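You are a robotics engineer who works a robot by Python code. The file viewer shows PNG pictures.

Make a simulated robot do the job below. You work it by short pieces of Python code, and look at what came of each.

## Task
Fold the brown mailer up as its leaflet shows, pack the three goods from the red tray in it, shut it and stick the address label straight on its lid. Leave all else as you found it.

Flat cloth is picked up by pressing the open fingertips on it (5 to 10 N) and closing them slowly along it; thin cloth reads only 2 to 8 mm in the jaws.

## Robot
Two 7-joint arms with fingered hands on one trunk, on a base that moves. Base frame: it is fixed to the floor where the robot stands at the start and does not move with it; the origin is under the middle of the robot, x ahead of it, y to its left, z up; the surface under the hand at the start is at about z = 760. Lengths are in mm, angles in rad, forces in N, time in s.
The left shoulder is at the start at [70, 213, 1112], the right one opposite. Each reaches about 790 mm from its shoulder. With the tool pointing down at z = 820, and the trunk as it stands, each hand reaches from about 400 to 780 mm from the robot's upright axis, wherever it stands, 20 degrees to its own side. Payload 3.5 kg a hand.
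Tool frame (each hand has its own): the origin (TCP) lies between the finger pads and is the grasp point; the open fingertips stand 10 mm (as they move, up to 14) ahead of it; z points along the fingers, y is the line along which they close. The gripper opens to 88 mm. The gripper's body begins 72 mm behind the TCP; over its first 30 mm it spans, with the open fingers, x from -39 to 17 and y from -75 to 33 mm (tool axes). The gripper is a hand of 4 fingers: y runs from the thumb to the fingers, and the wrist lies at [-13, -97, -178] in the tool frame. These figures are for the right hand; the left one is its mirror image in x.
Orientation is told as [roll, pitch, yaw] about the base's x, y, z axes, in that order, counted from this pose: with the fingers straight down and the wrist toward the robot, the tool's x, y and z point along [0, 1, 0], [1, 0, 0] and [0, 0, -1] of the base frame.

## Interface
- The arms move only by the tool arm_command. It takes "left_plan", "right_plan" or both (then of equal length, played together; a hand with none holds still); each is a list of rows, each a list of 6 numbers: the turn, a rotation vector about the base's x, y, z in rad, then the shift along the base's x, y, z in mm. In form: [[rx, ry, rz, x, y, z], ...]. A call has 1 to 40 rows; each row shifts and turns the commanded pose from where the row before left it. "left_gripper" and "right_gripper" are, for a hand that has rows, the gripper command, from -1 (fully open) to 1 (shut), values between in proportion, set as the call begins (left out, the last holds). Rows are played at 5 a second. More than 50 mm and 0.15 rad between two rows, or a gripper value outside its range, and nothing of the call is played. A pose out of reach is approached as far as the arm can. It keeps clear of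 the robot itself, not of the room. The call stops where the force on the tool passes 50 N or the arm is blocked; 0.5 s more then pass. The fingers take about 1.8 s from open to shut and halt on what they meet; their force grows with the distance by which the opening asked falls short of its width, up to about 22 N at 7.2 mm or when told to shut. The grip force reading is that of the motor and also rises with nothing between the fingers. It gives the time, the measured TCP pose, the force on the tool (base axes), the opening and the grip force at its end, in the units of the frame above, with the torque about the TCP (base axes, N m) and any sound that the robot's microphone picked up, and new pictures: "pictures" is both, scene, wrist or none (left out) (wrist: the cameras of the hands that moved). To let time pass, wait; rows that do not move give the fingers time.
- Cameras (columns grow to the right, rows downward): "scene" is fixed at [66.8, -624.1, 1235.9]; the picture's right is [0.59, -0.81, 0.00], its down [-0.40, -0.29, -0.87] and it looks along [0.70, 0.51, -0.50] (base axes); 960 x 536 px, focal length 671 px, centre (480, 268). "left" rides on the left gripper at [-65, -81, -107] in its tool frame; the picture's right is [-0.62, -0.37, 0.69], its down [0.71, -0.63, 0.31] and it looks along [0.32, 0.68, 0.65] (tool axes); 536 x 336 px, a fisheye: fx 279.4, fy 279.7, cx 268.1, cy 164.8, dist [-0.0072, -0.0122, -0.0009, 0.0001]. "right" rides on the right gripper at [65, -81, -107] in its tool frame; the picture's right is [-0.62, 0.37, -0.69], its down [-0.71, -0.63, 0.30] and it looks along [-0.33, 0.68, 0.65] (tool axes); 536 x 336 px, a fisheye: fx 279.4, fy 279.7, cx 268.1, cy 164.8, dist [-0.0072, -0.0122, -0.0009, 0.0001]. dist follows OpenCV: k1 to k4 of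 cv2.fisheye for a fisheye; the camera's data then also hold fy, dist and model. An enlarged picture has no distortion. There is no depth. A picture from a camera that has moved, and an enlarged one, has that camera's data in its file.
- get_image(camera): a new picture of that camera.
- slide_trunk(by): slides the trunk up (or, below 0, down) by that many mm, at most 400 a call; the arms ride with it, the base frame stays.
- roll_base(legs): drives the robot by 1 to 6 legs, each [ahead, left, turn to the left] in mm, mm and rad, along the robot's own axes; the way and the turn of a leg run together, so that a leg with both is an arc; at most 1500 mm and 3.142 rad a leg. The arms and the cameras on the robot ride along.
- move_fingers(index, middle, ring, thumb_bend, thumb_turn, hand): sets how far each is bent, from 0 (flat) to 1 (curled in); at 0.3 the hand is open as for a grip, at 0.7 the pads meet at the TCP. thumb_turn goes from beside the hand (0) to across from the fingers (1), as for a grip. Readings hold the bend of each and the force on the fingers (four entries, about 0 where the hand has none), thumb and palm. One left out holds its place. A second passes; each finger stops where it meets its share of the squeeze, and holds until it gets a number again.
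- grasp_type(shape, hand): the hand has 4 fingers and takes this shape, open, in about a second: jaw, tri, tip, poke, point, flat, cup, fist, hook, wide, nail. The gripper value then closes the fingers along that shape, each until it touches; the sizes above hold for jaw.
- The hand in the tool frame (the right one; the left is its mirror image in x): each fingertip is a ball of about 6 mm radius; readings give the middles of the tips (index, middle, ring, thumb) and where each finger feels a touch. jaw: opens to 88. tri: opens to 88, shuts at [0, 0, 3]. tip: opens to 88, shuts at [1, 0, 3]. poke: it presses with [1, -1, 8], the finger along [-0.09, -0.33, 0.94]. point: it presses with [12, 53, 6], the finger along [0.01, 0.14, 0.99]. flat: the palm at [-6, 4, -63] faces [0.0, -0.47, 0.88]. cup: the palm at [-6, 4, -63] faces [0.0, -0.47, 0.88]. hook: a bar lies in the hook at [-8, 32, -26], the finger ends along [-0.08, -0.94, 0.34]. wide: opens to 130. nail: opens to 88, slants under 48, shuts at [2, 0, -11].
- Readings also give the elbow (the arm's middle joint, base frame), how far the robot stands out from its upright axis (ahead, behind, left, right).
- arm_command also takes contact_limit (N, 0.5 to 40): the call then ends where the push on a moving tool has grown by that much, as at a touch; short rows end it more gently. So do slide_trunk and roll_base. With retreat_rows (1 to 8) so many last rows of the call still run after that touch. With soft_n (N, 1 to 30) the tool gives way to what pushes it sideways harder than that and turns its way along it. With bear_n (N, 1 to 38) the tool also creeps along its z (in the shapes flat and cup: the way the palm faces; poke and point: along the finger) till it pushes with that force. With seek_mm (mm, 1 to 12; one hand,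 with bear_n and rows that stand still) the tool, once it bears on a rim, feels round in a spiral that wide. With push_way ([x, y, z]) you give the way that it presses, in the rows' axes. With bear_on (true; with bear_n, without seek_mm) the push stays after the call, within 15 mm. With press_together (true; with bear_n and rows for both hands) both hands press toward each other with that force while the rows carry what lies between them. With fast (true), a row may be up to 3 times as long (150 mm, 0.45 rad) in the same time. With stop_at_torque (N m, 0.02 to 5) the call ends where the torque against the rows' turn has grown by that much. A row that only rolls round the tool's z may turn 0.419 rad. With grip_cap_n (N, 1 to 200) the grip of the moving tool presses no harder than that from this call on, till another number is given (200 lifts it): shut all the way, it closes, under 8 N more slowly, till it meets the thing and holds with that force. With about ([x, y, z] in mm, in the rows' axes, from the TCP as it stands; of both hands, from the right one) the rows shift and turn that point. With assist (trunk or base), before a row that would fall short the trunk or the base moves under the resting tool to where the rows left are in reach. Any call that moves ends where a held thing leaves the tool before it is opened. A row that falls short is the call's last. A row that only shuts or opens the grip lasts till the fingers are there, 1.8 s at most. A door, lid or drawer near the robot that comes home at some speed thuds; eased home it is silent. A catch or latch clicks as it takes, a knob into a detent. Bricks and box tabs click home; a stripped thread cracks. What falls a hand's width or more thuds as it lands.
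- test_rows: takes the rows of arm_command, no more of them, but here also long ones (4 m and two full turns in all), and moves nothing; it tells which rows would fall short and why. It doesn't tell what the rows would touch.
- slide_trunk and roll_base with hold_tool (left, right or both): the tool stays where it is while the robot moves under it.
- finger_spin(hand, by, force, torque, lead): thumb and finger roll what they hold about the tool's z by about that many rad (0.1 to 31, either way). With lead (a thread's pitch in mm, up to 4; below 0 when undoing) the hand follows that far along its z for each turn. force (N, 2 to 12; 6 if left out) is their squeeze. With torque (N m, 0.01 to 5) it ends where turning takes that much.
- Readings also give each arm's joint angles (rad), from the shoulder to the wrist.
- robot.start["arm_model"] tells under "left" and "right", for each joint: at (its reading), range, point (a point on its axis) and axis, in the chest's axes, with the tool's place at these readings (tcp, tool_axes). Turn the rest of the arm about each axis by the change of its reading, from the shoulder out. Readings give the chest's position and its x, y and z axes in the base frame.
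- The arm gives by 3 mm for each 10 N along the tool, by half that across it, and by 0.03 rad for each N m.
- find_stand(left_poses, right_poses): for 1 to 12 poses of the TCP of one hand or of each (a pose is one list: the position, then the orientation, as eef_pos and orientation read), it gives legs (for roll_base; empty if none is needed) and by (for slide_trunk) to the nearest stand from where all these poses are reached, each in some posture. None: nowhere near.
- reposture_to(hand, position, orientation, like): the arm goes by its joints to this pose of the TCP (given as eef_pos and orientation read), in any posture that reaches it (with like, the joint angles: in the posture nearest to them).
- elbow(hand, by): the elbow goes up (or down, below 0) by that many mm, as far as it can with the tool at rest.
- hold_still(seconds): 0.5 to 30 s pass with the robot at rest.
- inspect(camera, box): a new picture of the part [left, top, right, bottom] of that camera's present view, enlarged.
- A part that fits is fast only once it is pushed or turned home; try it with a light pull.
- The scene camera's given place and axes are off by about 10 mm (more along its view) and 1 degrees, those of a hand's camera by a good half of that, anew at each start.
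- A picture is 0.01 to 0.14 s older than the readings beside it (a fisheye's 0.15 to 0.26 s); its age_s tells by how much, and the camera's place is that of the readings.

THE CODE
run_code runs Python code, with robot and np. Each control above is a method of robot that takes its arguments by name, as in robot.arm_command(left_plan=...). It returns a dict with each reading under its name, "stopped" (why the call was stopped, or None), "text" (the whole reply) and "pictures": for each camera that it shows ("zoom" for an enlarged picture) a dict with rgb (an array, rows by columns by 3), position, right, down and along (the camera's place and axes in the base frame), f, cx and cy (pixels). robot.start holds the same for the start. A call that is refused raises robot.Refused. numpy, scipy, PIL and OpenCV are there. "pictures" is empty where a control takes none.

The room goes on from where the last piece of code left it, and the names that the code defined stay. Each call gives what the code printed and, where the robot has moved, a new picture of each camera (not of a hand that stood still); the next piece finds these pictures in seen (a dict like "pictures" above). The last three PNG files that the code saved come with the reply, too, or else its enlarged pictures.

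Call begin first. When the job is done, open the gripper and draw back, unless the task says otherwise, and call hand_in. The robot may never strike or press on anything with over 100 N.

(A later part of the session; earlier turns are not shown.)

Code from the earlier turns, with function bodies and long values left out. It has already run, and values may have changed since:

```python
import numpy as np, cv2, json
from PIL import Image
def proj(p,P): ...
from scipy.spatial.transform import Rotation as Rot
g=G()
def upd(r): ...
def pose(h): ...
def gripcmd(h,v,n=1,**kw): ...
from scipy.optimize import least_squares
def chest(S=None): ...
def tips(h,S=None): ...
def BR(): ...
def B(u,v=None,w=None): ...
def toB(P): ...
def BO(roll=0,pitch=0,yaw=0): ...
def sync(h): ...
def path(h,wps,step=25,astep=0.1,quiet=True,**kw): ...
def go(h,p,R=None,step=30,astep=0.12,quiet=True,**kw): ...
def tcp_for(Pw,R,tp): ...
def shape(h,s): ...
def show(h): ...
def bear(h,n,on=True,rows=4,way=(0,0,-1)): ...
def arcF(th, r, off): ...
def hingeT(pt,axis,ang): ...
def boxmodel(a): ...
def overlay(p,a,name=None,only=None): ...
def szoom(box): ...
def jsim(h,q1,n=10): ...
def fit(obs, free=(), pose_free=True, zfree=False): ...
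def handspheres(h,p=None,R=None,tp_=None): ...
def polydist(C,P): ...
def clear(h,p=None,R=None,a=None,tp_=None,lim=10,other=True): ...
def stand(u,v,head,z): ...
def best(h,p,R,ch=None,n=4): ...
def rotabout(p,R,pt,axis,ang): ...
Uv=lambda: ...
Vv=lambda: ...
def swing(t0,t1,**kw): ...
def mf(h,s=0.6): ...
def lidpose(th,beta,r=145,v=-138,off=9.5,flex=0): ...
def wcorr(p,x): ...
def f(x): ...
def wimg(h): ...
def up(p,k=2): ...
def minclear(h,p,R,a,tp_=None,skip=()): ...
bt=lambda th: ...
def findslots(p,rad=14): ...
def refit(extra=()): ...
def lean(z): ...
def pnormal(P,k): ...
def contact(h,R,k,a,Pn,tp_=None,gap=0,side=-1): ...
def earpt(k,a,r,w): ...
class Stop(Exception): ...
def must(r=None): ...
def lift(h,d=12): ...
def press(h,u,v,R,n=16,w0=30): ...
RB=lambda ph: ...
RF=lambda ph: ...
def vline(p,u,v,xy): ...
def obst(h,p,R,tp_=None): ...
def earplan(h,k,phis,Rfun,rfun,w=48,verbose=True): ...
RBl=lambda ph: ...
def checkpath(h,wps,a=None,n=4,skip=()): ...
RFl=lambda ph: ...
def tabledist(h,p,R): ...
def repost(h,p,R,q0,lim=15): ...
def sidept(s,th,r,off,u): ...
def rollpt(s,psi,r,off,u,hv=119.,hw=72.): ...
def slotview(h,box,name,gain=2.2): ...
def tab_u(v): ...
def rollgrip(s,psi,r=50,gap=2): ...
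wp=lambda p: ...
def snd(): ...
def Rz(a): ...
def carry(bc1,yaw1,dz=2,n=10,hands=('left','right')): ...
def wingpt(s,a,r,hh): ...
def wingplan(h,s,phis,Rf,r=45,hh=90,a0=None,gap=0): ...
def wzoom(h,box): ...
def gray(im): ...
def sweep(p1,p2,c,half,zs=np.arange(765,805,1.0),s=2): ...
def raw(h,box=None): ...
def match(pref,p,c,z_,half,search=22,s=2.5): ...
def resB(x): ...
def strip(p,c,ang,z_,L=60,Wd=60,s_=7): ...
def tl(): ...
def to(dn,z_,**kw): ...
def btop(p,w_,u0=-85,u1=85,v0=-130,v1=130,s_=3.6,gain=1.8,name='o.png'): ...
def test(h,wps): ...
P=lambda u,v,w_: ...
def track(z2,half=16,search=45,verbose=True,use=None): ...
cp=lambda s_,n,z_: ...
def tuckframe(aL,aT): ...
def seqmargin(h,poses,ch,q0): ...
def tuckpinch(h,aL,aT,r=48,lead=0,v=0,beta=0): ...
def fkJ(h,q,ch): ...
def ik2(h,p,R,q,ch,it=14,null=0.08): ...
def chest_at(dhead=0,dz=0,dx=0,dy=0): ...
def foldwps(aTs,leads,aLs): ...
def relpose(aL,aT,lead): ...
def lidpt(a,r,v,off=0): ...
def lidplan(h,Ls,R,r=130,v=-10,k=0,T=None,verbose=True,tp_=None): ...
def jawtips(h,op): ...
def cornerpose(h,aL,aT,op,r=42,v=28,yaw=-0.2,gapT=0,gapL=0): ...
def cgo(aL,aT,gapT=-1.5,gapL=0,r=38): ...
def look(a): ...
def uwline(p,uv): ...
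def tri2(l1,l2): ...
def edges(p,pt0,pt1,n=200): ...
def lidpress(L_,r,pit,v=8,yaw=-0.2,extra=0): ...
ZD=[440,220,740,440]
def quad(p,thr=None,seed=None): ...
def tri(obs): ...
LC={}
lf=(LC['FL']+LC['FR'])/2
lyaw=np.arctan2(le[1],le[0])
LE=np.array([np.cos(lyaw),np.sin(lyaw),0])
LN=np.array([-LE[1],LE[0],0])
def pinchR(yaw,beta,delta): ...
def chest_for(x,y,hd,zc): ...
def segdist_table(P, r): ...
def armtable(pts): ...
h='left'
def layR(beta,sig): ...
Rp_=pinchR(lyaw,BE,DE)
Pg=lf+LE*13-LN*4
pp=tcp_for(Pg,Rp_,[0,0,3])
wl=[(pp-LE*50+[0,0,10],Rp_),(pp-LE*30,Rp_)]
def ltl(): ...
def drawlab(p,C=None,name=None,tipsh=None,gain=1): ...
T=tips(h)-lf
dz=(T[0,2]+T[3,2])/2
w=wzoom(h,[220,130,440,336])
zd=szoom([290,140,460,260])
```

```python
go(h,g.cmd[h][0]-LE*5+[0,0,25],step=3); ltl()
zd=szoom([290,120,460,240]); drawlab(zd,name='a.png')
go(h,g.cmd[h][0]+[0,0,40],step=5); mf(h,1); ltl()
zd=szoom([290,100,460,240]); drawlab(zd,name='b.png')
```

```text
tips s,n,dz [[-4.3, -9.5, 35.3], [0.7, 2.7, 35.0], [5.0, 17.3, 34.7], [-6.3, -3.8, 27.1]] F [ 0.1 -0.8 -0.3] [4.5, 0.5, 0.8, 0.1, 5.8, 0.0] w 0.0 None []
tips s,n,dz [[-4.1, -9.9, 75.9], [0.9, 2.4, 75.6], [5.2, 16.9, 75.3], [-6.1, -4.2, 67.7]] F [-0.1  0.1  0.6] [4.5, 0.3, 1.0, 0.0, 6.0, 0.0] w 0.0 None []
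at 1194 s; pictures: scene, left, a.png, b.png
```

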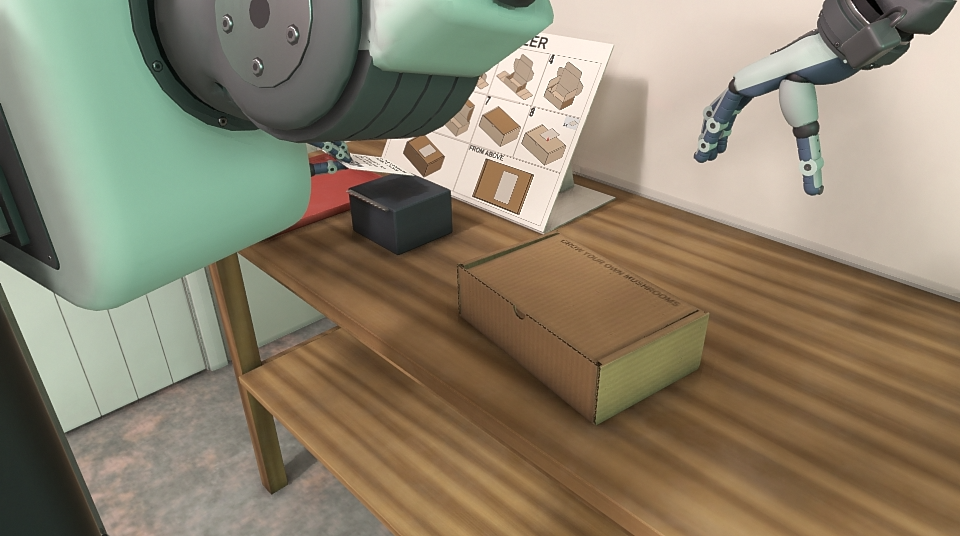

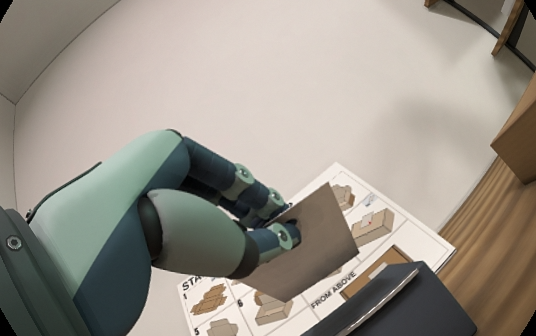

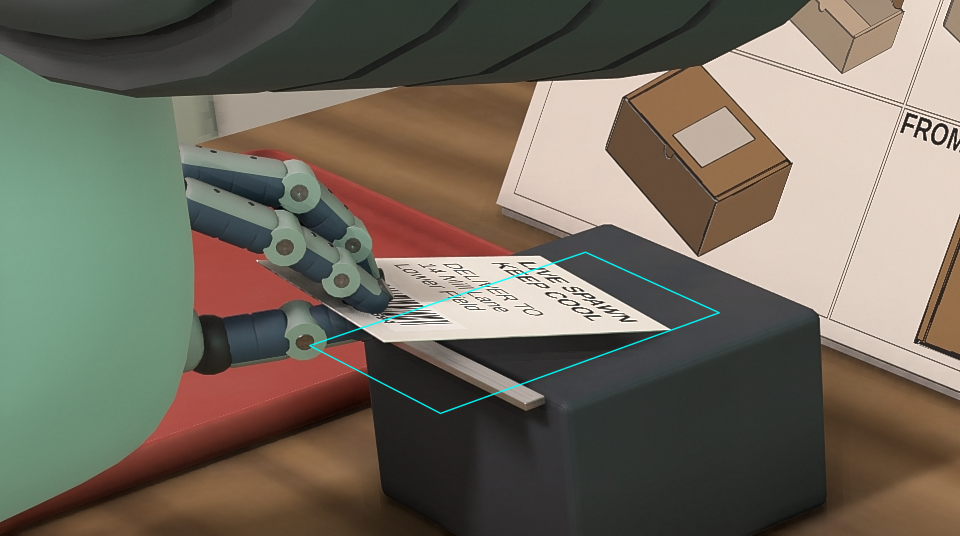

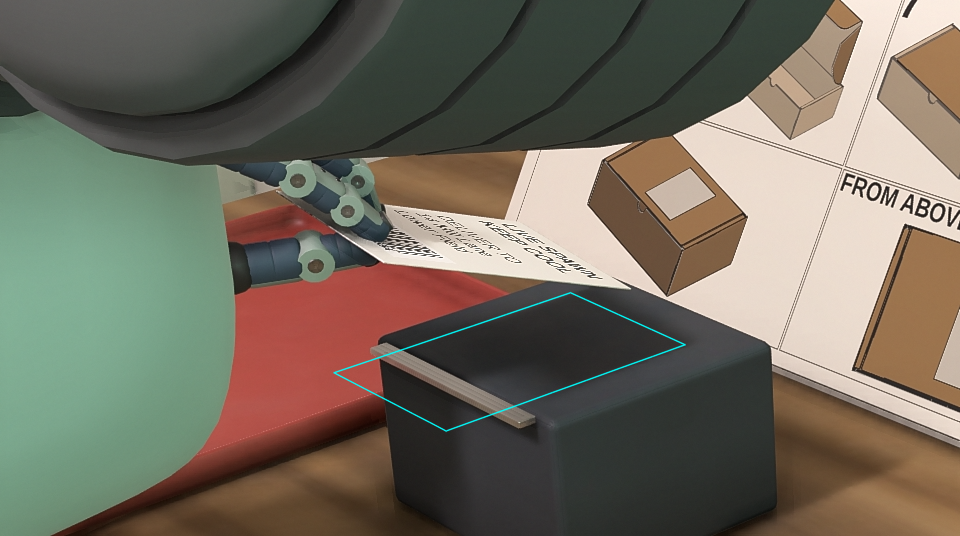

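```python
LABC={'FL':[-57,38,0],'FR':[-57,-38,0],'BR':[57,-38,0],'BL':[57,38,0]}
def fitlab(obs,c0,Rl0):
    def f(x):
        Rm=Rot.from_rotvec(x[3:]).as_matrix()@Rl0; o=[]
        for p,k,uv in obs:
            P=c0+x[:3]+Rm@np.array(LABC[k],float); o+=list((proj(p,P)-uv)*np.linalg.norm(P-p['position'])/p['f'])
        return np.r_[o,1e-3*x]
    s=least_squares(f,np.zeros(6)); Rm=Rot.from_rotvec(s.x[3:]).as_matrix()@Rl0
    print('res',s.fun[:-6].round(1)); return c0+s.x[:3],Rm
def labcorners(c,Rm): return np.array([c+Rm@np.array(LABC[k],float) for k in ('FL','FR','BR','BL')])
w=wzoom(h,[220,150,400,330]); Image.fromarray(np.clip(w['rgb']*1.3,0,255).astype(np.uint8)).save('b.png')
pw=wimg(h)
obs=[(zd,'FL',(277,191)),(zd,'FR',(381,264)),(zd,'BR',(631,289)),(zd,'BL',(536,221)),(pw,'FR',(328.5,182)),(pw,'BR',(360,254)),(pw,'BL',(283,303))]
cl,Rlab=fitlab(obs,lf+LE*40+[0,0,50],Rz(lyaw)); print(cl.round(1),np.degrees(Rot.from_matrix(Rlab).as_euler('xyz')).round(1))
p_,R_=pose(h); g.lab=(R_.T@(cl-p_),R_.T@Rlab); print(g.lab[0].round(1),g.lab[1].round(2))
drawlab(w,labcorners(cl,Rlab),name='b.png',gain=1.3)
```

```text
res [ 0.3 -0.7  0.3 -0.2  1.3 -0.3 -3.8 -1.1 -0.3  1.9  0.5 -0.6  2.6 -0.3]
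[716.4  44.5 886.5] [  5.6  20.  -13.2]
[23.1 -4.  43.5] [[ 0.37  0.93  0.04]
 [-0.01 -0.04  1.  ]
 [ 0.93 -0.37 -0.  ]]
at 1196 s; pictures: b.png
```

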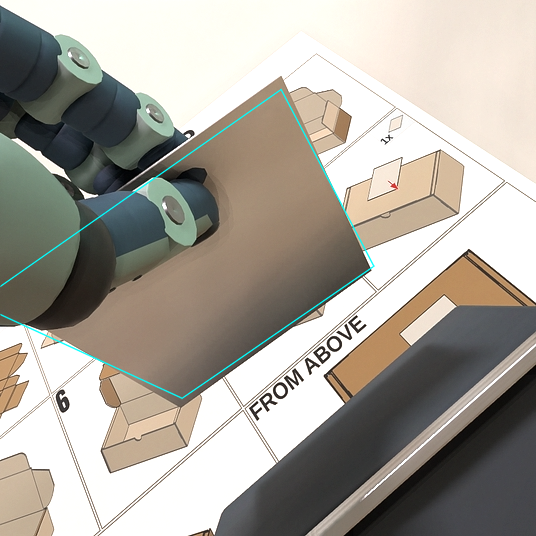

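```python
wr=[(B(90,-170,190),BO(0,0,1.57)),(B(105,-140,160),BO(0,0,1.57))]
m=checkpath('right',wr)
if g.reach: path('right',wr,step=25,right_gripper=0.0); must(); show('right')
def labpose(hgt,sig,du=0,dv=0,dyaw=0,roll=0):
    Rl_=BR()@Rz(dyaw)@Rot.from_euler('xy',[roll,np.radians(sig)]).as_matrix()
    far=B(56.5+du,-19.6+dv,hgt); c=far-Rl_@np.array([57.,0,0])
    R=Rl_@g.lab[1].T; return c-R@g.lab[0],R
pb_,Rb_=labpose(103,16)
p_,R_=g.cmd[h]
wl=[(p_+[-25,-60,5],R_),(pb_+BR()@np.array([-10,130,8]),Rb_),(pb_,Rb_)]
m=checkpath(h,wl); q=np.array(g.S['left_joint angles'])
for w_ in wl+[labpose(73,16)]:
    q,mm,pts=ik2(h,*w_,q,chest(),null=0.02); print(toB(w_[0]).round(),round(mm,2),q.round(2),round(armtable(pts)),tabledist(h,*w_),minclear(h,*w_,g.a))
```

```text
[(83.8, 'B:tip0@1'), (339.0, 'leaf:f2@1'), (474.0, 'hand@1')]
every row is in reach
r tcp [106.9, -140.0, 160.7] tips [[101.7, -112.6, 157.2], [115.8, -111.5, 157.6], [130.0, -112.0, 161.4], [106.7, -167.8, 158.6]] F [-0.1, 0.6, -0.3] ff [0.0, 0.0, 0.0, 0.0, 0.0, 0.1] w 44.3 q [2.28, 0.87, 0.21, 1.6, 0.08, -0.7, -1.81]
[(50.5, 'F:thumb@2'), (63.0, 'label:tip3@0'), (149.0, 'hand@2')]
every row is in reach
[-123.  291.  147.] 0.52 [ 0.27  1.1   1.79  1.95 -0.94 -0.37 -2.3 ] 111 (np.float64(107.6), 'cam') (99, '')
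[-55. 105. 143.] 0.46 [ 0.39  0.54  1.65  1.78 -0.89 -0.26 -2.55] 64 (np.float64(63.4), 'wrist') (np.float64(58.0), 'Il:thumb')
[-45. -25. 135.] 0.32 [ 0.39  0.16  1.51  1.55 -1.   -0.19 -2.68] 61 (np.float64(60.8), 'wrist') (np.float64(50.5), 'F:thumb')
[-45. -25. 105.] 0.38 [ 0.33  0.13  1.55  1.41 -0.98 -0.29 -2.63] 37 (np.float64(36.2), 'wrist') (np.float64(20.7), 'F:thumb')
at 1200 s; pictures: scene, right
```

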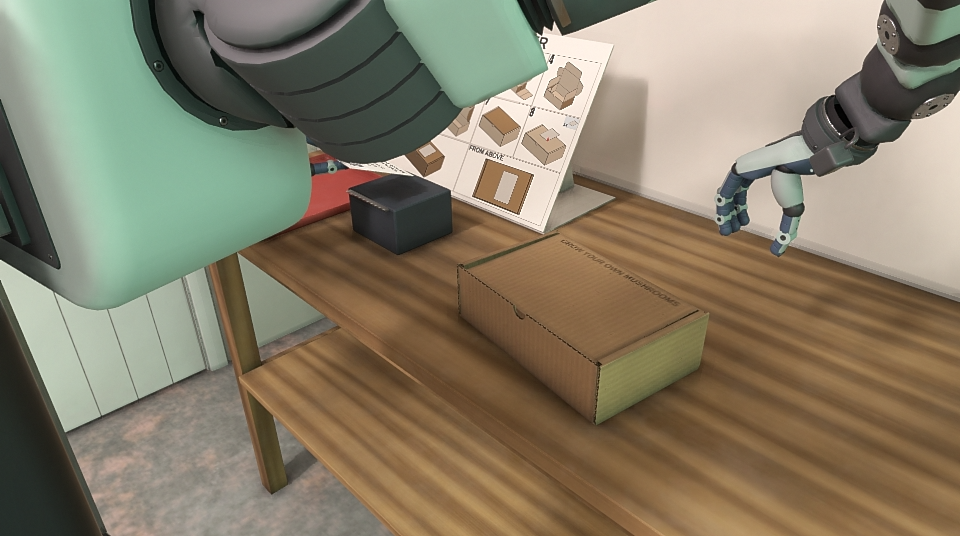

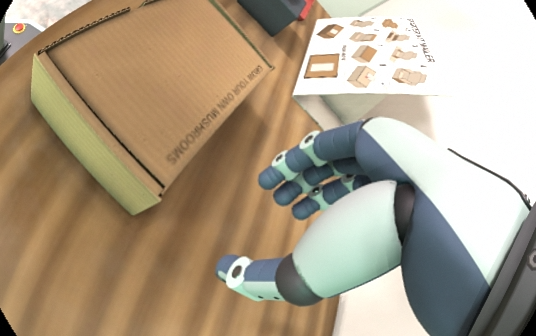

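```python
go('right',B(70,-165,165),step=20); mf('right',0.6)
wR0=wzoom('right',[40,0,300,240]); zS0=szoom(ZD)
Image.fromarray(wR0['rgb']).save('a.png')
path(h,wl,step=15,astep=0.06); must(); mf(h,0.8); show(h)
wR=wzoom('right',[40,0,300,240]); zS=szoom(ZD)
p_,R_=pose(h); C=labcorners(p_+R_@g.lab[0],R_@g.lab[1])
drawlab(wR,C,name='b.png'); drawlab(zS,C,name='c.png')
```

```text
l tcp [-44.1, -24.8, 135.6] tips [[-41.7, -30.4, 139.2], [-37.4, -18.0, 138.0], [-35.1, -4.1, 135.6], [-43.4, -25.7, 130.4]] F [0.4, 0.5, -0.6] ff [4.8, 0.4, 1.0, 0.1, 6.2, 0.0] w 0.0 q [0.3, 0.18, 1.64, 1.59, -0.87, -0.25, -2.76]
at 1209 s; pictures: scene, right, left, a.png, b.png, c.png
```

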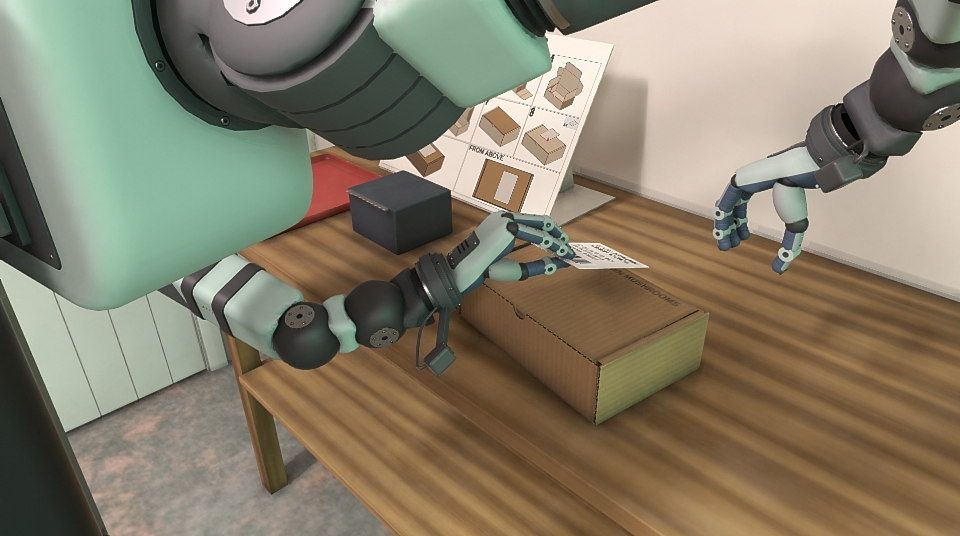

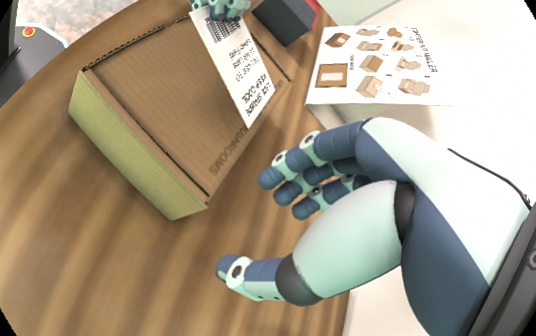

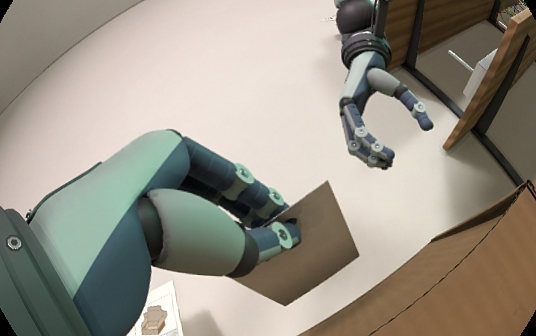

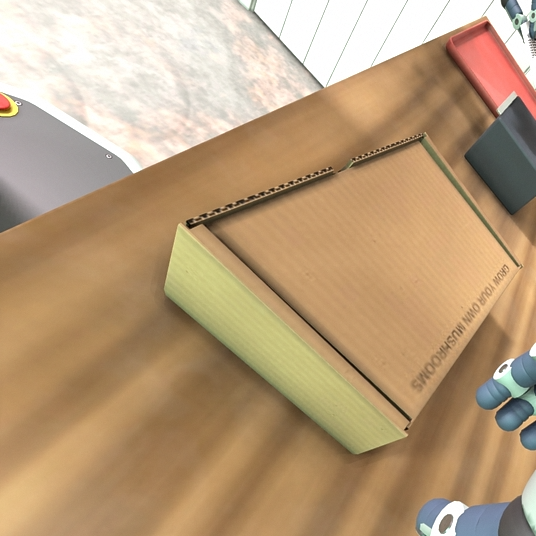

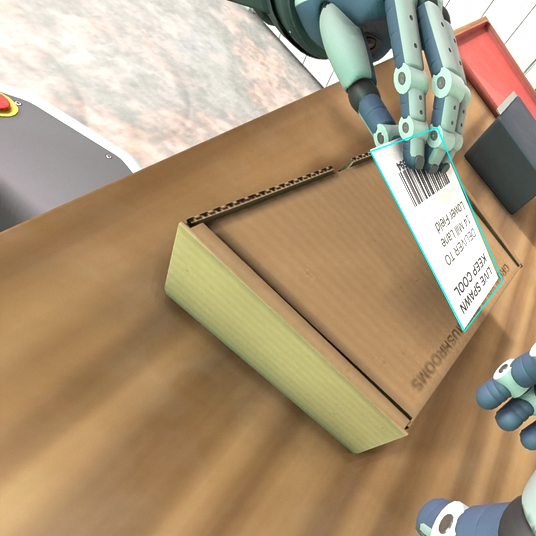

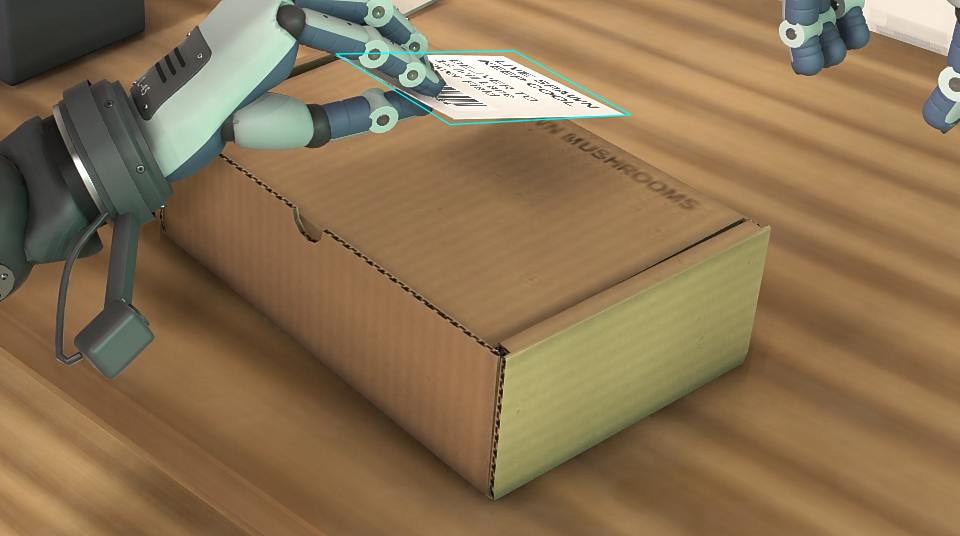

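```python
def crops(p,pts,half=14,k=8):
    out=[]
    for (x,y) in pts:
        x0,y0=int(round(x))-half,int(round(y))-half
        im=cv2.getRectSubPix(np.ascontiguousarray(p['rgb']),(2*half+1,2*half+1),(float(x),float(y)))
        im=cv2.resize(im,None,fx=k,fy=k,interpolation=cv2.INTER_CUBIC); c=im.shape[0]//2
        cv2.drawMarker(im,(c,c),(255,0,0),cv2.MARKER_CROSS,10,1); out.append(im)
    return np.hstack(out)
bW=[(179,224),(407,435),(522,265),(424,132)]; bS=[(504,357),(770,227),(399,27),(157,108)]
lW=[(439,127),(370,151),(464,331),(501,278)]; lS=[(340,55),(456,120),(628,115),(506,56)]
Image.fromarray(np.vstack([crops(wR0,bW),crops(zS0,bS),crops(wR,lW),crops(zS,lS)])).save('o.png')
```

```text
at 1209 s; pictures: o.png
```

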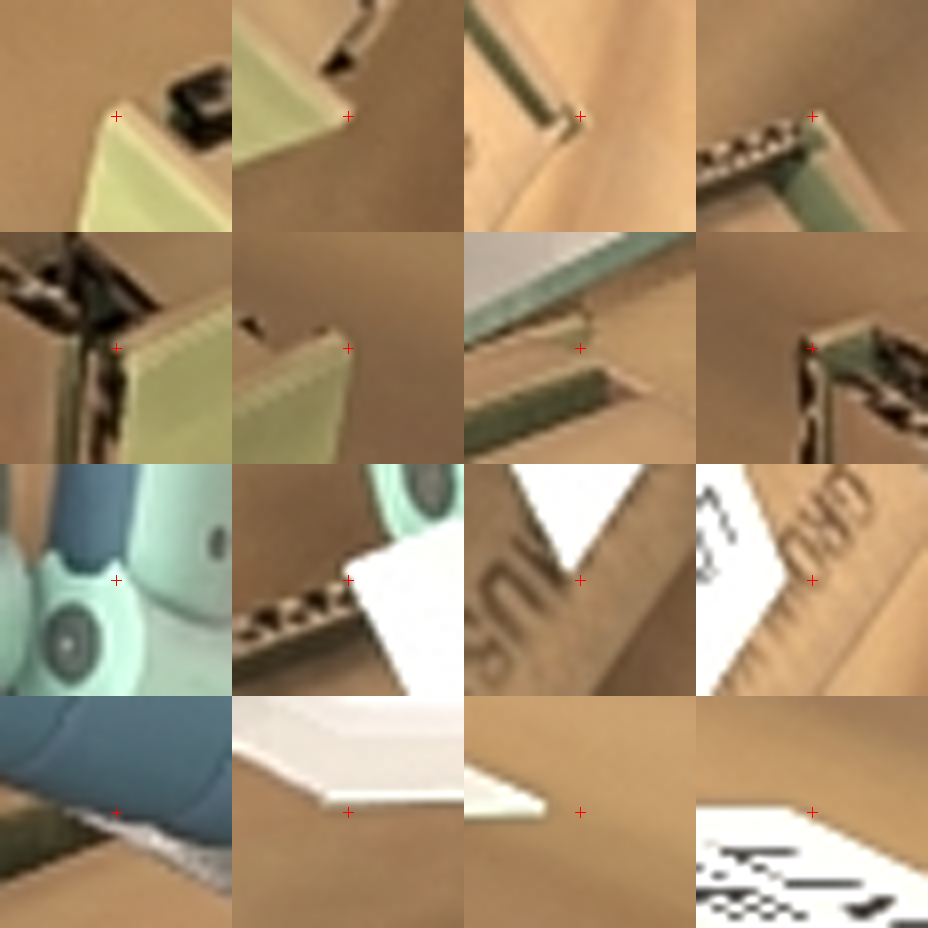

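```python
bW=[(179,222.5),(407.2,435),(522.3,266),(424.8,131.7)]; bS=[(504.5,357),(769.5,226),(399,22.5),(156,107)]
SG=np.array([[-1,-1],[1,-1],[1,1],[-1,1]])
def jointfit(bobs,lobs,cams):
    p_,R_=pose('left'); c0=p_+R_@g.lab[0]; Rl0=R_@g.lab[1]
    def unpack(x):
        bc=g.bc+[x[0],x[1],0]; yw=g.byaw+x[2]; corn=[bc+Rz(yw)@np.array([s_[0]*(78.5+x[4]),s_[1]*(123.5+x[5]),72.5+x[3]]) for s_ in SG]
        c=c0+x[6:9]; Rm=Rot.from_rotvec(x[9:12]).as_matrix()@Rl0
        return bc,yw,corn,c,Rm,{k:x[12+6*i:18+6*i] for i,k in enumerate(cams)}
    def f(x):
        bc,yw,corn,c,Rm,dc=unpack(x); o=[]
        for p,cam,k,uv in bobs+lobs:
            P=corn[k] if isinstance(k,int) else c+Rm@np.array(LABC[k],float); pc=wcorr(p,dc[cam])
            o+=list((proj(pc,P)-uv)*np.linalg.norm(P-p['position'])/p['f']/0.5)
        return np.r_[o,x[3]/1.5,x[4]/2,x[5]/2,x[6:9]/5,x[9:12]/0.1,np.concatenate([dc[k]/[.004,.004,.004,2,2,2] for k in cams])]
    s=least_squares(f,np.zeros(12+6*len(cams)),x_scale=[1,1,.01,1,1,1,1,1,1,.01,.01,.01]+[.01,.01,.01,1,1,1]*len(cams))
    bc,yw,corn,c,Rm,dc=unpack(s.x); n=2*len(bobs+lobs)
    print('rms',np.sqrt(np.mean(s.fun[:n]**2)).round(2)/2,'box',bc.round(1),np.degrees(yw).round(2),'dims',s.x[3:6].round(1))
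    g.bc=bc; g.byaw=yw; g.lab=(R_.T@(c-p_),R_.T@Rm); g.dc=dc; g.topw=72.5+s.x[3]
    print('label corners',toB(labcorners(c,Rm)).round(1).tolist(),'rpy',np.degrees(Rot.from_matrix(BR().T@Rm).as_euler('xyz')).round(2))
bobs=[(wR0,'R',i,bW[i]) for i in range(4)]+[(zS0,'S',i,bS[i]) for i in range(4)]
lobs=[(wR,'R','FR',(369.4,149.7)),(wR,'R','BR',(462.8,330.7)),(wR,'R','BL',(498,278)),(zS,'S','FR',(453.5,118.8)),(zS,'S','BR',(624.5,114.6)),(zS,'S','BL',(503.4,55.3))]
jointfit(bobs,lobs,['R','S'])
# lid surface height from the printed text seen by both cameras
A_=wcorr(wR0,g.dc['R']); B_=wcorr(zS0,g.dc['S'])
print('text end',toB(tri([(A_,(414,386)),(B_,(694,208))])[0]).round(1), 'lid front right',toB(tri([(A_,(209,226)),(B_,(497,343))])[0]).round(1))
```

```text
rms 0.41 box [ 653.4 -329.2  763. ] -19.61 dims [ 0.7 -0.6 -0.6]
label corners [[-49.2, 22.2, 137.5], [-47.1, -53.8, 138.1], [61.1, -51.1, 102.4], [59.0, 24.9, 101.7]] rpy [-0.49 18.27  1.42]
text end [ 61.4 -95.1  75.3] lid front right [ -72.1 -112.5   72. ]
at 1209 s; pictures: none, as the robot has not moved
```

```python
show('left'); show('right')
print(g.bc,g.byaw,g.lab)
```

```text
l tcp [-38.5, -19.0, 135.6] tips [[-36.2, -24.7, 139.2], [-31.8, -12.3, 138.0], [-29.3, 1.6, 135.6], [-37.9, -19.9, 130.4]] F [0.4, 0.5, -0.6] ff [4.8, 0.4, 1.0, 0.1, 6.2, 0.0] w 0.0 q [0.3, 0.18, 1.64, 1.59, -0.87, -0.25, -2.76]
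r tcp [74.7, -160.4, 163.8] tips [[69.8, -133.0, 160.4], [83.9, -132.0, 160.7], [98.1, -132.7, 164.5], [74.2, -188.2, 161.6]] F [0.1, 0.1, 0.3] ff [0.0, 0.0, 0.0, 0.0, 0.0, 0.0] w 44.3 q [2.47, 0.96, 0.09, 1.76, 0.18, -0.65, -1.9]
[ 653.39026713 -329.22197353  763.        ] -0.3422642546682464 (array([22.03638209, -3.56547985, 41.82519425]), array([[ 0.40124275,  0.91259422,  0.07858778],
       [-0.05234871, -0.06281006,  0.99665165],
       [ 0.91447464, -0.40401322,  0.02257104]]))
at 1209 s; pictures: none, as the robot has not moved
```

```python
def curlab():
    p_,R_=pose('left'); return labcorners(p_+R_@g.lab[0],R_@g.lab[1])
zs=szoom(ZD); drawlab(zs,curlab(),'a.png')
wr=wimg('right'); Image.fromarray(wr['rgb']).resize((1072,672)).save('b.png')
wl=wimg('left'); Image.fromarray(wl['rgb']).resize((1072,672)).save('c.png')
print(toB(curlab()).round(1))
```

```text
[[-49.2  22.2 137.5]
 [-47.1 -53.8 138.1]
 [ 61.1 -51.1 102.4]
 [ 59.   24.9 101.7]]
at 1209 s; pictures: a.png, b.png, c.png
```

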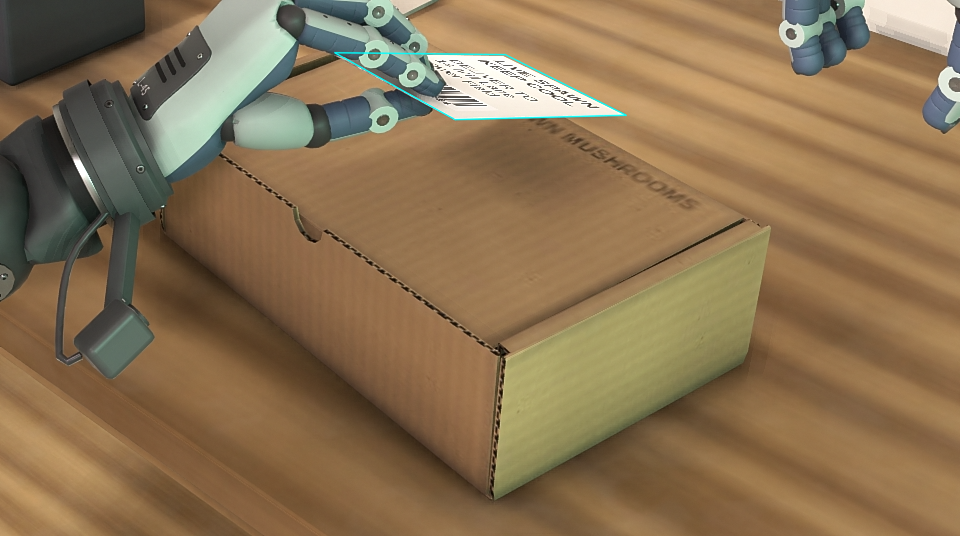

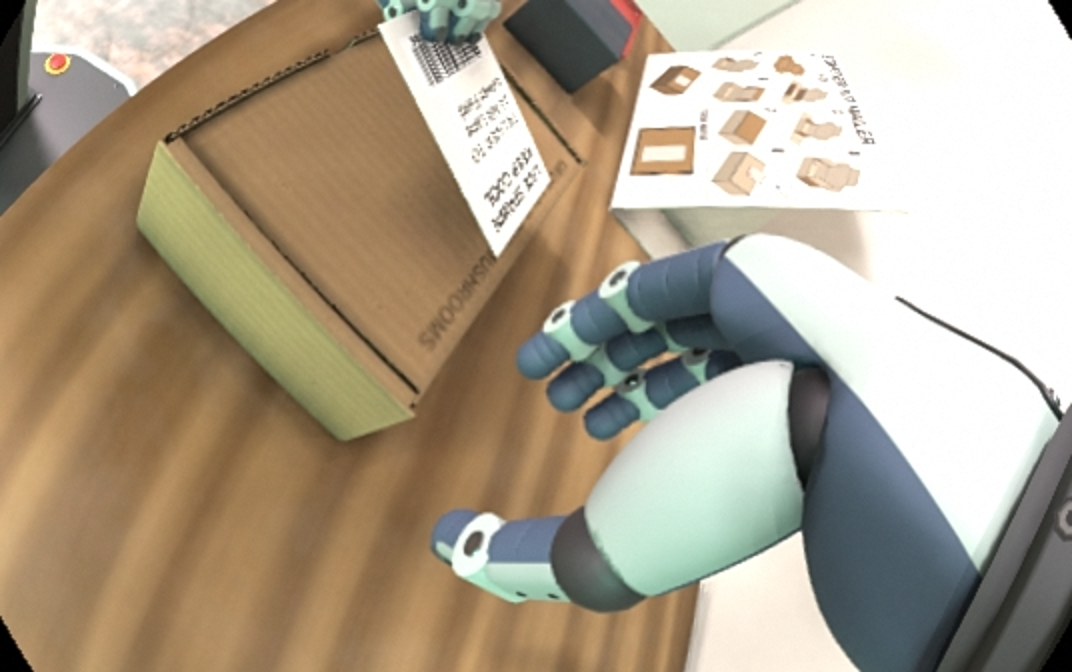

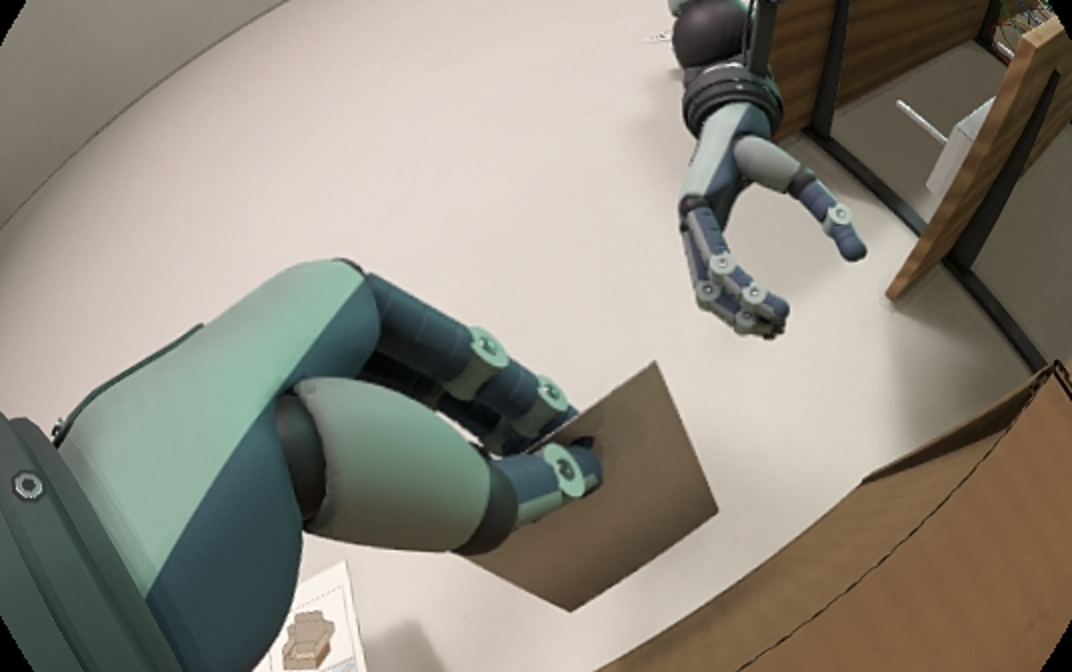

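```python
z=wzoom('right',[295,15,455,115]); Image.fromarray(z['rgb']).save('a.png'); print(z['rgb'].shape)
sc=robot.get_image(camera='scene')['pictures']['scene']; Image.fromarray(sc['rgb']).save('b.png')
```

```text
(536, 536, 3)
at 1209 s; pictures: a.png, b.png
```

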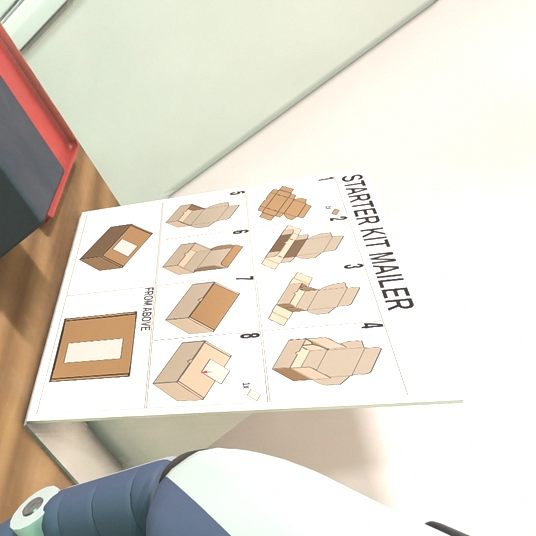

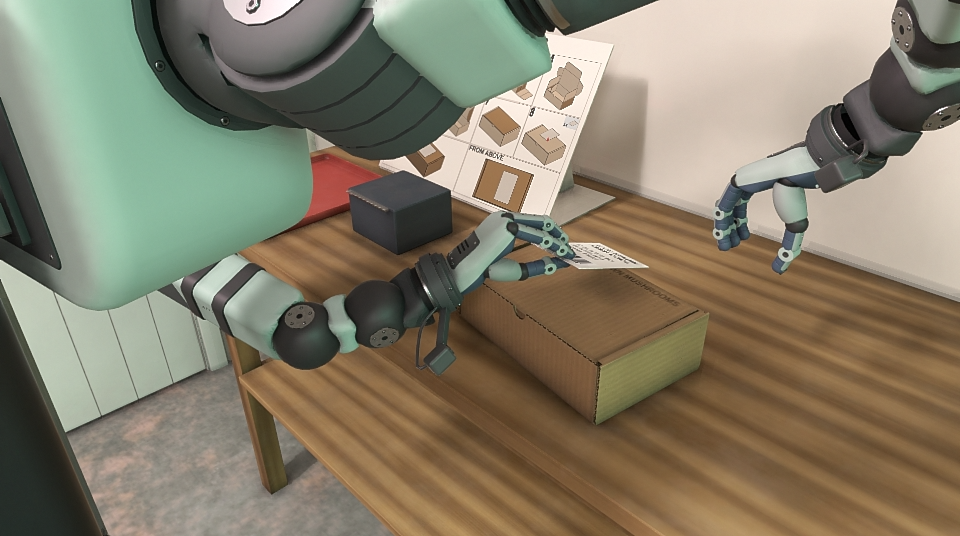

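```python
for hgt,sig in ((90,18),(80,16),(73,16),(73,15),(73,13)):
    p,R=labpose(hgt,sig)
    cam=p+R@np.array([-65,-81,-107.]); wri=p+R@np.array([13,-97,-178.])
    th=p+R@(pose('left')[1].T@(np.array(tips('left')[3])-pose('left')[0]))
    print(hgt,sig,'tcp',toB(p).round(1),'cam',toB(cam).round(1),'wrist',toB(wri).round(1),'thumb',toB(th).round(1))
p,R=pose('left'); print('now cam',toB(p+R@np.array([-65,-81,-107.])).round(1), 'elbow',g.S.keys())
```

```text
90 18 tcp [-42.4 -23.  123.1] cam [-183.5  -34.    76.1] wrist [-218.2   66.8   75.4] thumb [-41.7 -23.9 117.8]
80 16 tcp [-43.5 -23.  109.6] cam [-182.9  -34.    57.7] wrist [-217.5   66.8   55.8] thumb [-42.7 -23.9 104.4]
73 16 tcp [-43.5 -23.  102.6] cam [-182.9  -34.    50.7] wrist [-217.5   66.8   48.8] thumb [-42.7 -23.9  97.4]
73 15 tcp [-44.  -23.  100.8] cam [-182.4  -34.    46.6] wrist [-217.1   66.8   44. ] thumb [-43.1 -23.9  95.7]
73 13 tcp [-44.9 -23.   97.3] cam [-181.4  -34.    38.2] wrist [-215.9   66.8   34.5] thumb [-43.8 -23.9  92.2]
now cam [-179.5  -34.3   89.4] elbow dict_keys(['stopped', 'text', 't', 'left_eef_pos', 'left_orientation', 'left_force', 'left_mean force', 'left_ft_torque', 'left_gripper_width', 'left_gripper_force', 'left_shape', 'left_bend', 'left_finger forces', 'left_fingertips', 'left_touch', 'left_joint angles', 'left_elbow', 'right_eef_pos', 'right_orientation', 'right_force', 'right_mean force', 'right_ft_torque', 'right_gripper_width', 'right_gripper_force', 'right_shape', 'right_bend', 'right_finger forces', 'right_fingertips', 'right_joint angles', 'right_elbow', 'trunk travel left (down, up)', 'robot x, y, heading', 'stands out', 'chest position', 'chest axes', 'pictures'])
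at 1209 s; pictures: none, as the robot has not moved
```

```python
p,R=labpose(86,17)
test('left',[(p,R),labpose(73,16)])
print(g.reach)
sync('left')
go('left',p,R,step=8,astep=0.03)
robot_=upd(robot.hold_still(seconds=0.6)); show('left'); print(g.S['left_elbow'])
print(toB(curlab()).round(1))
zs=szoom(ZD); drawlab(zs,curlab(),'a.png')
wr=wzoom('right',[40,0,300,240]); drawlab(wr,curlab(),'b.png')
```

```text
every row is in reach
True
l tcp [-42.9, -24.2, 116.2] tips [[-40.8, -30.0, 119.8], [-36.0, -17.7, 118.8], [-33.1, -3.8, 116.6], [-42.1, -25.1, 111.0]] F [-0.2, -0.2, 0.3] ff [4.9, 0.4, 1.0, 0.0, 6.1, 0.1] w 0.0 q [0.29, 0.16, 1.62, 1.5, -0.88, -0.33, -2.71]
[377.5, 57.0, 895.6]
[[-52.5  17.3 118.2]
 [-52.4 -58.7 118.2]
 [ 56.7 -58.6  84.9]
 [ 56.5  17.4  84.9]]
at 1211 s; pictures: scene, left, a.png, b.png
```

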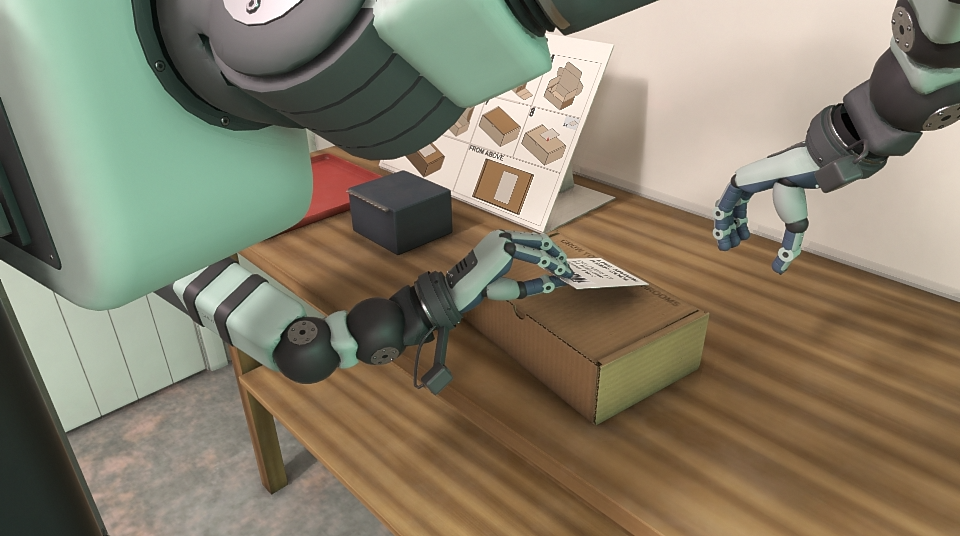

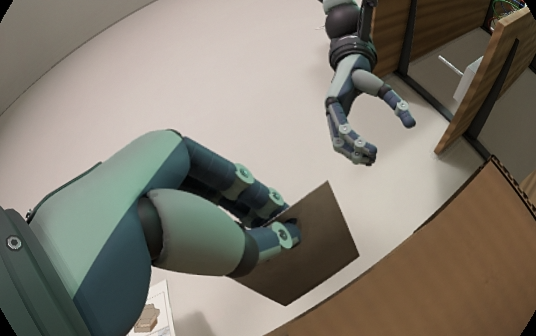

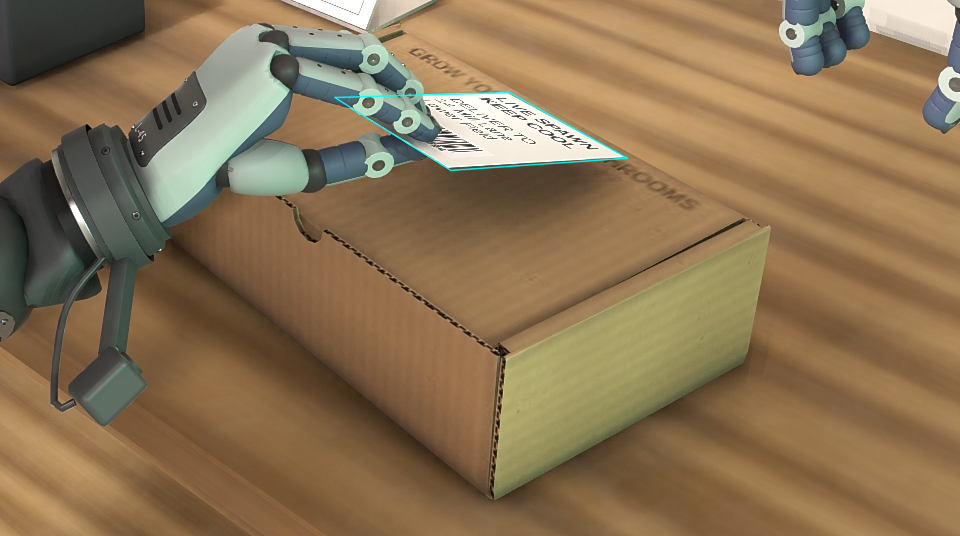

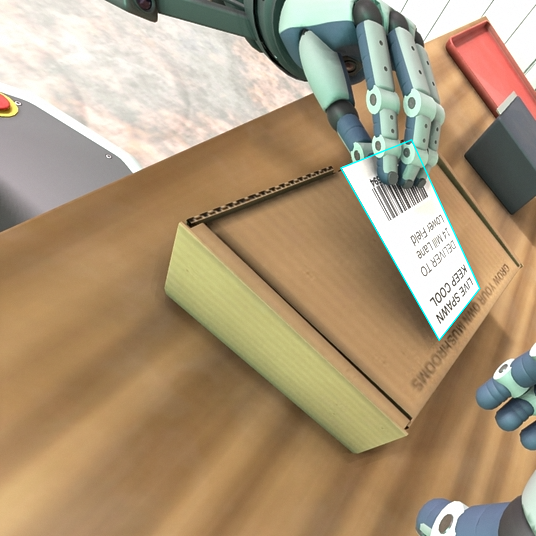

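```python
sync('right')
Rr=BO(0,0,1.57)
wps=[(B(60,-90,150),Rr),(B(47,-19.6,125),Rr)]
test('right',wps+[(B(47,-19.6,80),Rr),(B(-40,-19.6,80),Rr)]); print(g.reach)
if g.reach:
    gripcmd('right',0.65)
    path('right',wps,step=25); show('right'); show('left')
    upd(robot.hold_still(seconds=0.6))
    wr=wimg('right'); im=drawlab(wr,curlab()); Image.fromarray(im).resize((1072,672)).save('a.png')
    zs=szoom(ZD); drawlab(zs,curlab(),'b.png')
```

```text
every row is in reach
True
r tcp [46.5, -19.2, 127.3] tips [[41.3, -6.5, 123.8], [55.6, -4.6, 123.9], [69.9, -5.6, 127.5], [46.9, -33.0, 125.6]] F [0.4, 0.4, -0.5] ff [0.1, 0.0, 0.0, 0.0, 0.1, 0.0] w 15.5 q [2.14, 0.71, 0.38, 1.86, 0.05, -0.32, -1.64]
l tcp [-42.8, -24.0, 116.1] tips [[-40.7, -29.8, 119.8], [-35.9, -17.6, 118.7], [-33.0, -3.7, 116.5], [-42.1, -24.9, 110.9]] F [0.3, 0.2, -0.7] ff [4.8, 0.4, 1.0, 0.0, 6.2, 0.0] w 0.0 q [0.29, 0.16, 1.62, 1.5, -0.88, -0.33, -2.71]
at 1216 s; pictures: scene, right, a.png, b.png
```

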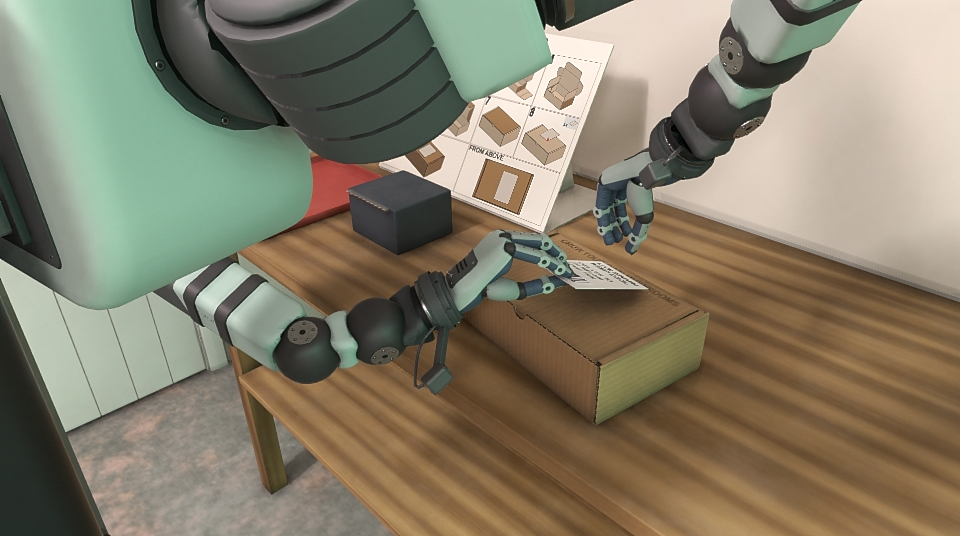

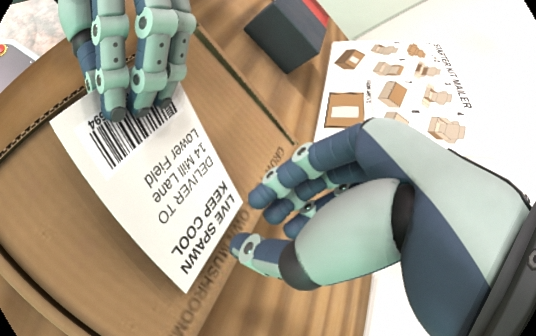

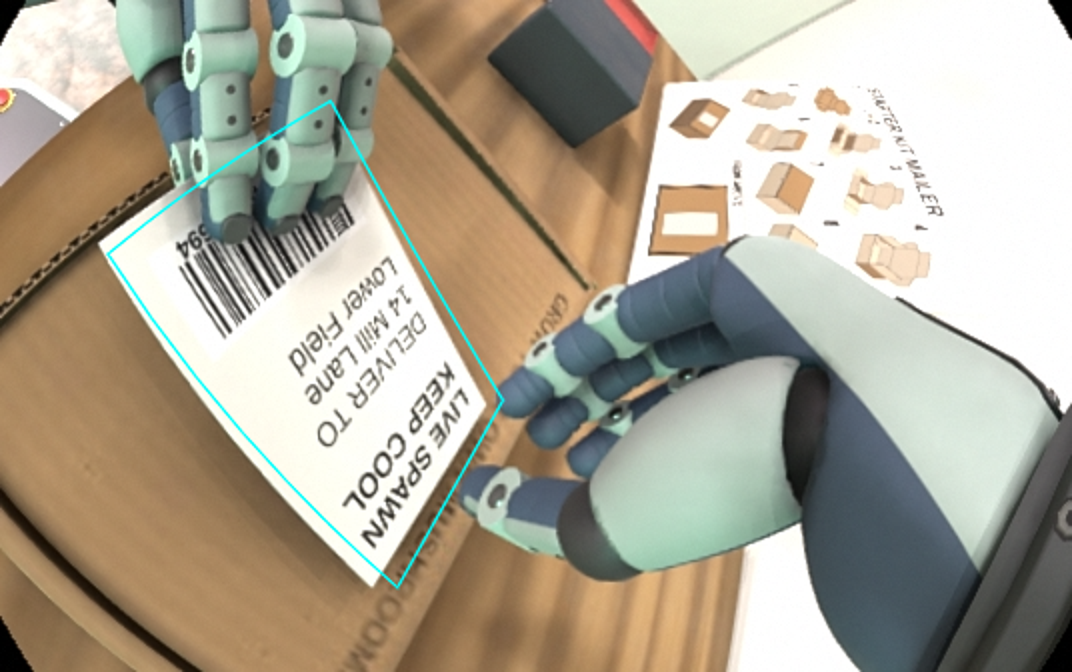

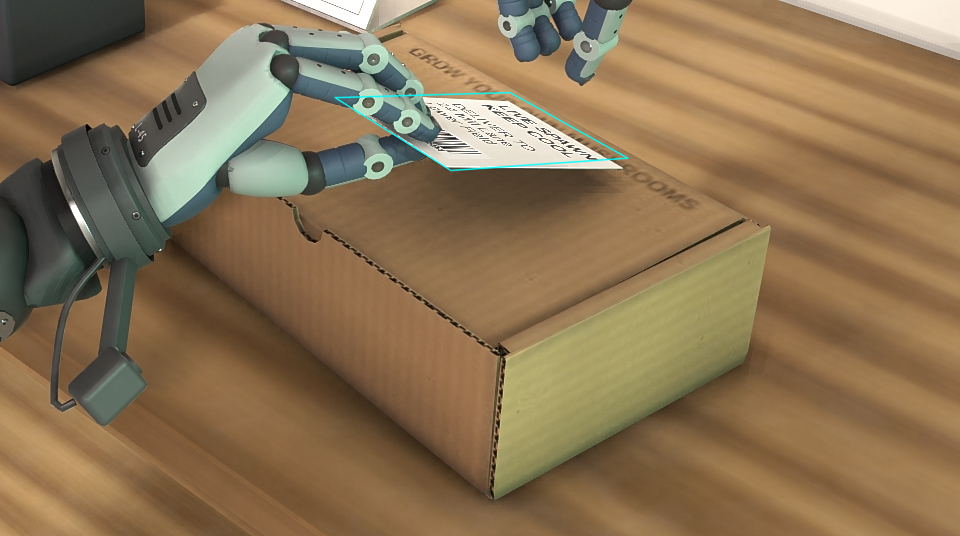

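```python
zS1=szoom([540,240,680,320]); wR1=wzoom('right',[30,30,290,310])
Image.fromarray(zS1['rgb']).save('a.png'); Image.fromarray(wR1['rgb']).resize((wR1['rgb'].shape[1]*2,wR1['rgb'].shape[0]*2),Image.LANCZOS).save('b.png'); print(zS1['rgb'].shape,wR1['rgb'].shape)
print([(b[1],b[2],b[3]) for b in bobs]); print(g.dc)
```

```text
(536, 960, 3) (536, 536, 3)
[('R', 0, (179, 222.5)), ('R', 1, (407.2, 435)), ('R', 2, (522.3, 266)), ('R', 3, (424.8, 131.7)), ('S', 0, (504.5, 357)), ('S', 1, (769.5, 226)), ('S', 2, (399, 22.5)), ('S', 3, (156, 107))]
{'R': array([ 0.00517122,  0.00328616,  0.00170744,  0.06600249,  0.3164295 ,
       -0.00460176]), 'S': array([ 1.12829064e-03,  1.04997094e-03,  1.07953160e-03, -3.30167851e-02,
        1.06222263e+00,  7.38617816e-01])}
at 1216 s; pictures: a.png, b.png
```

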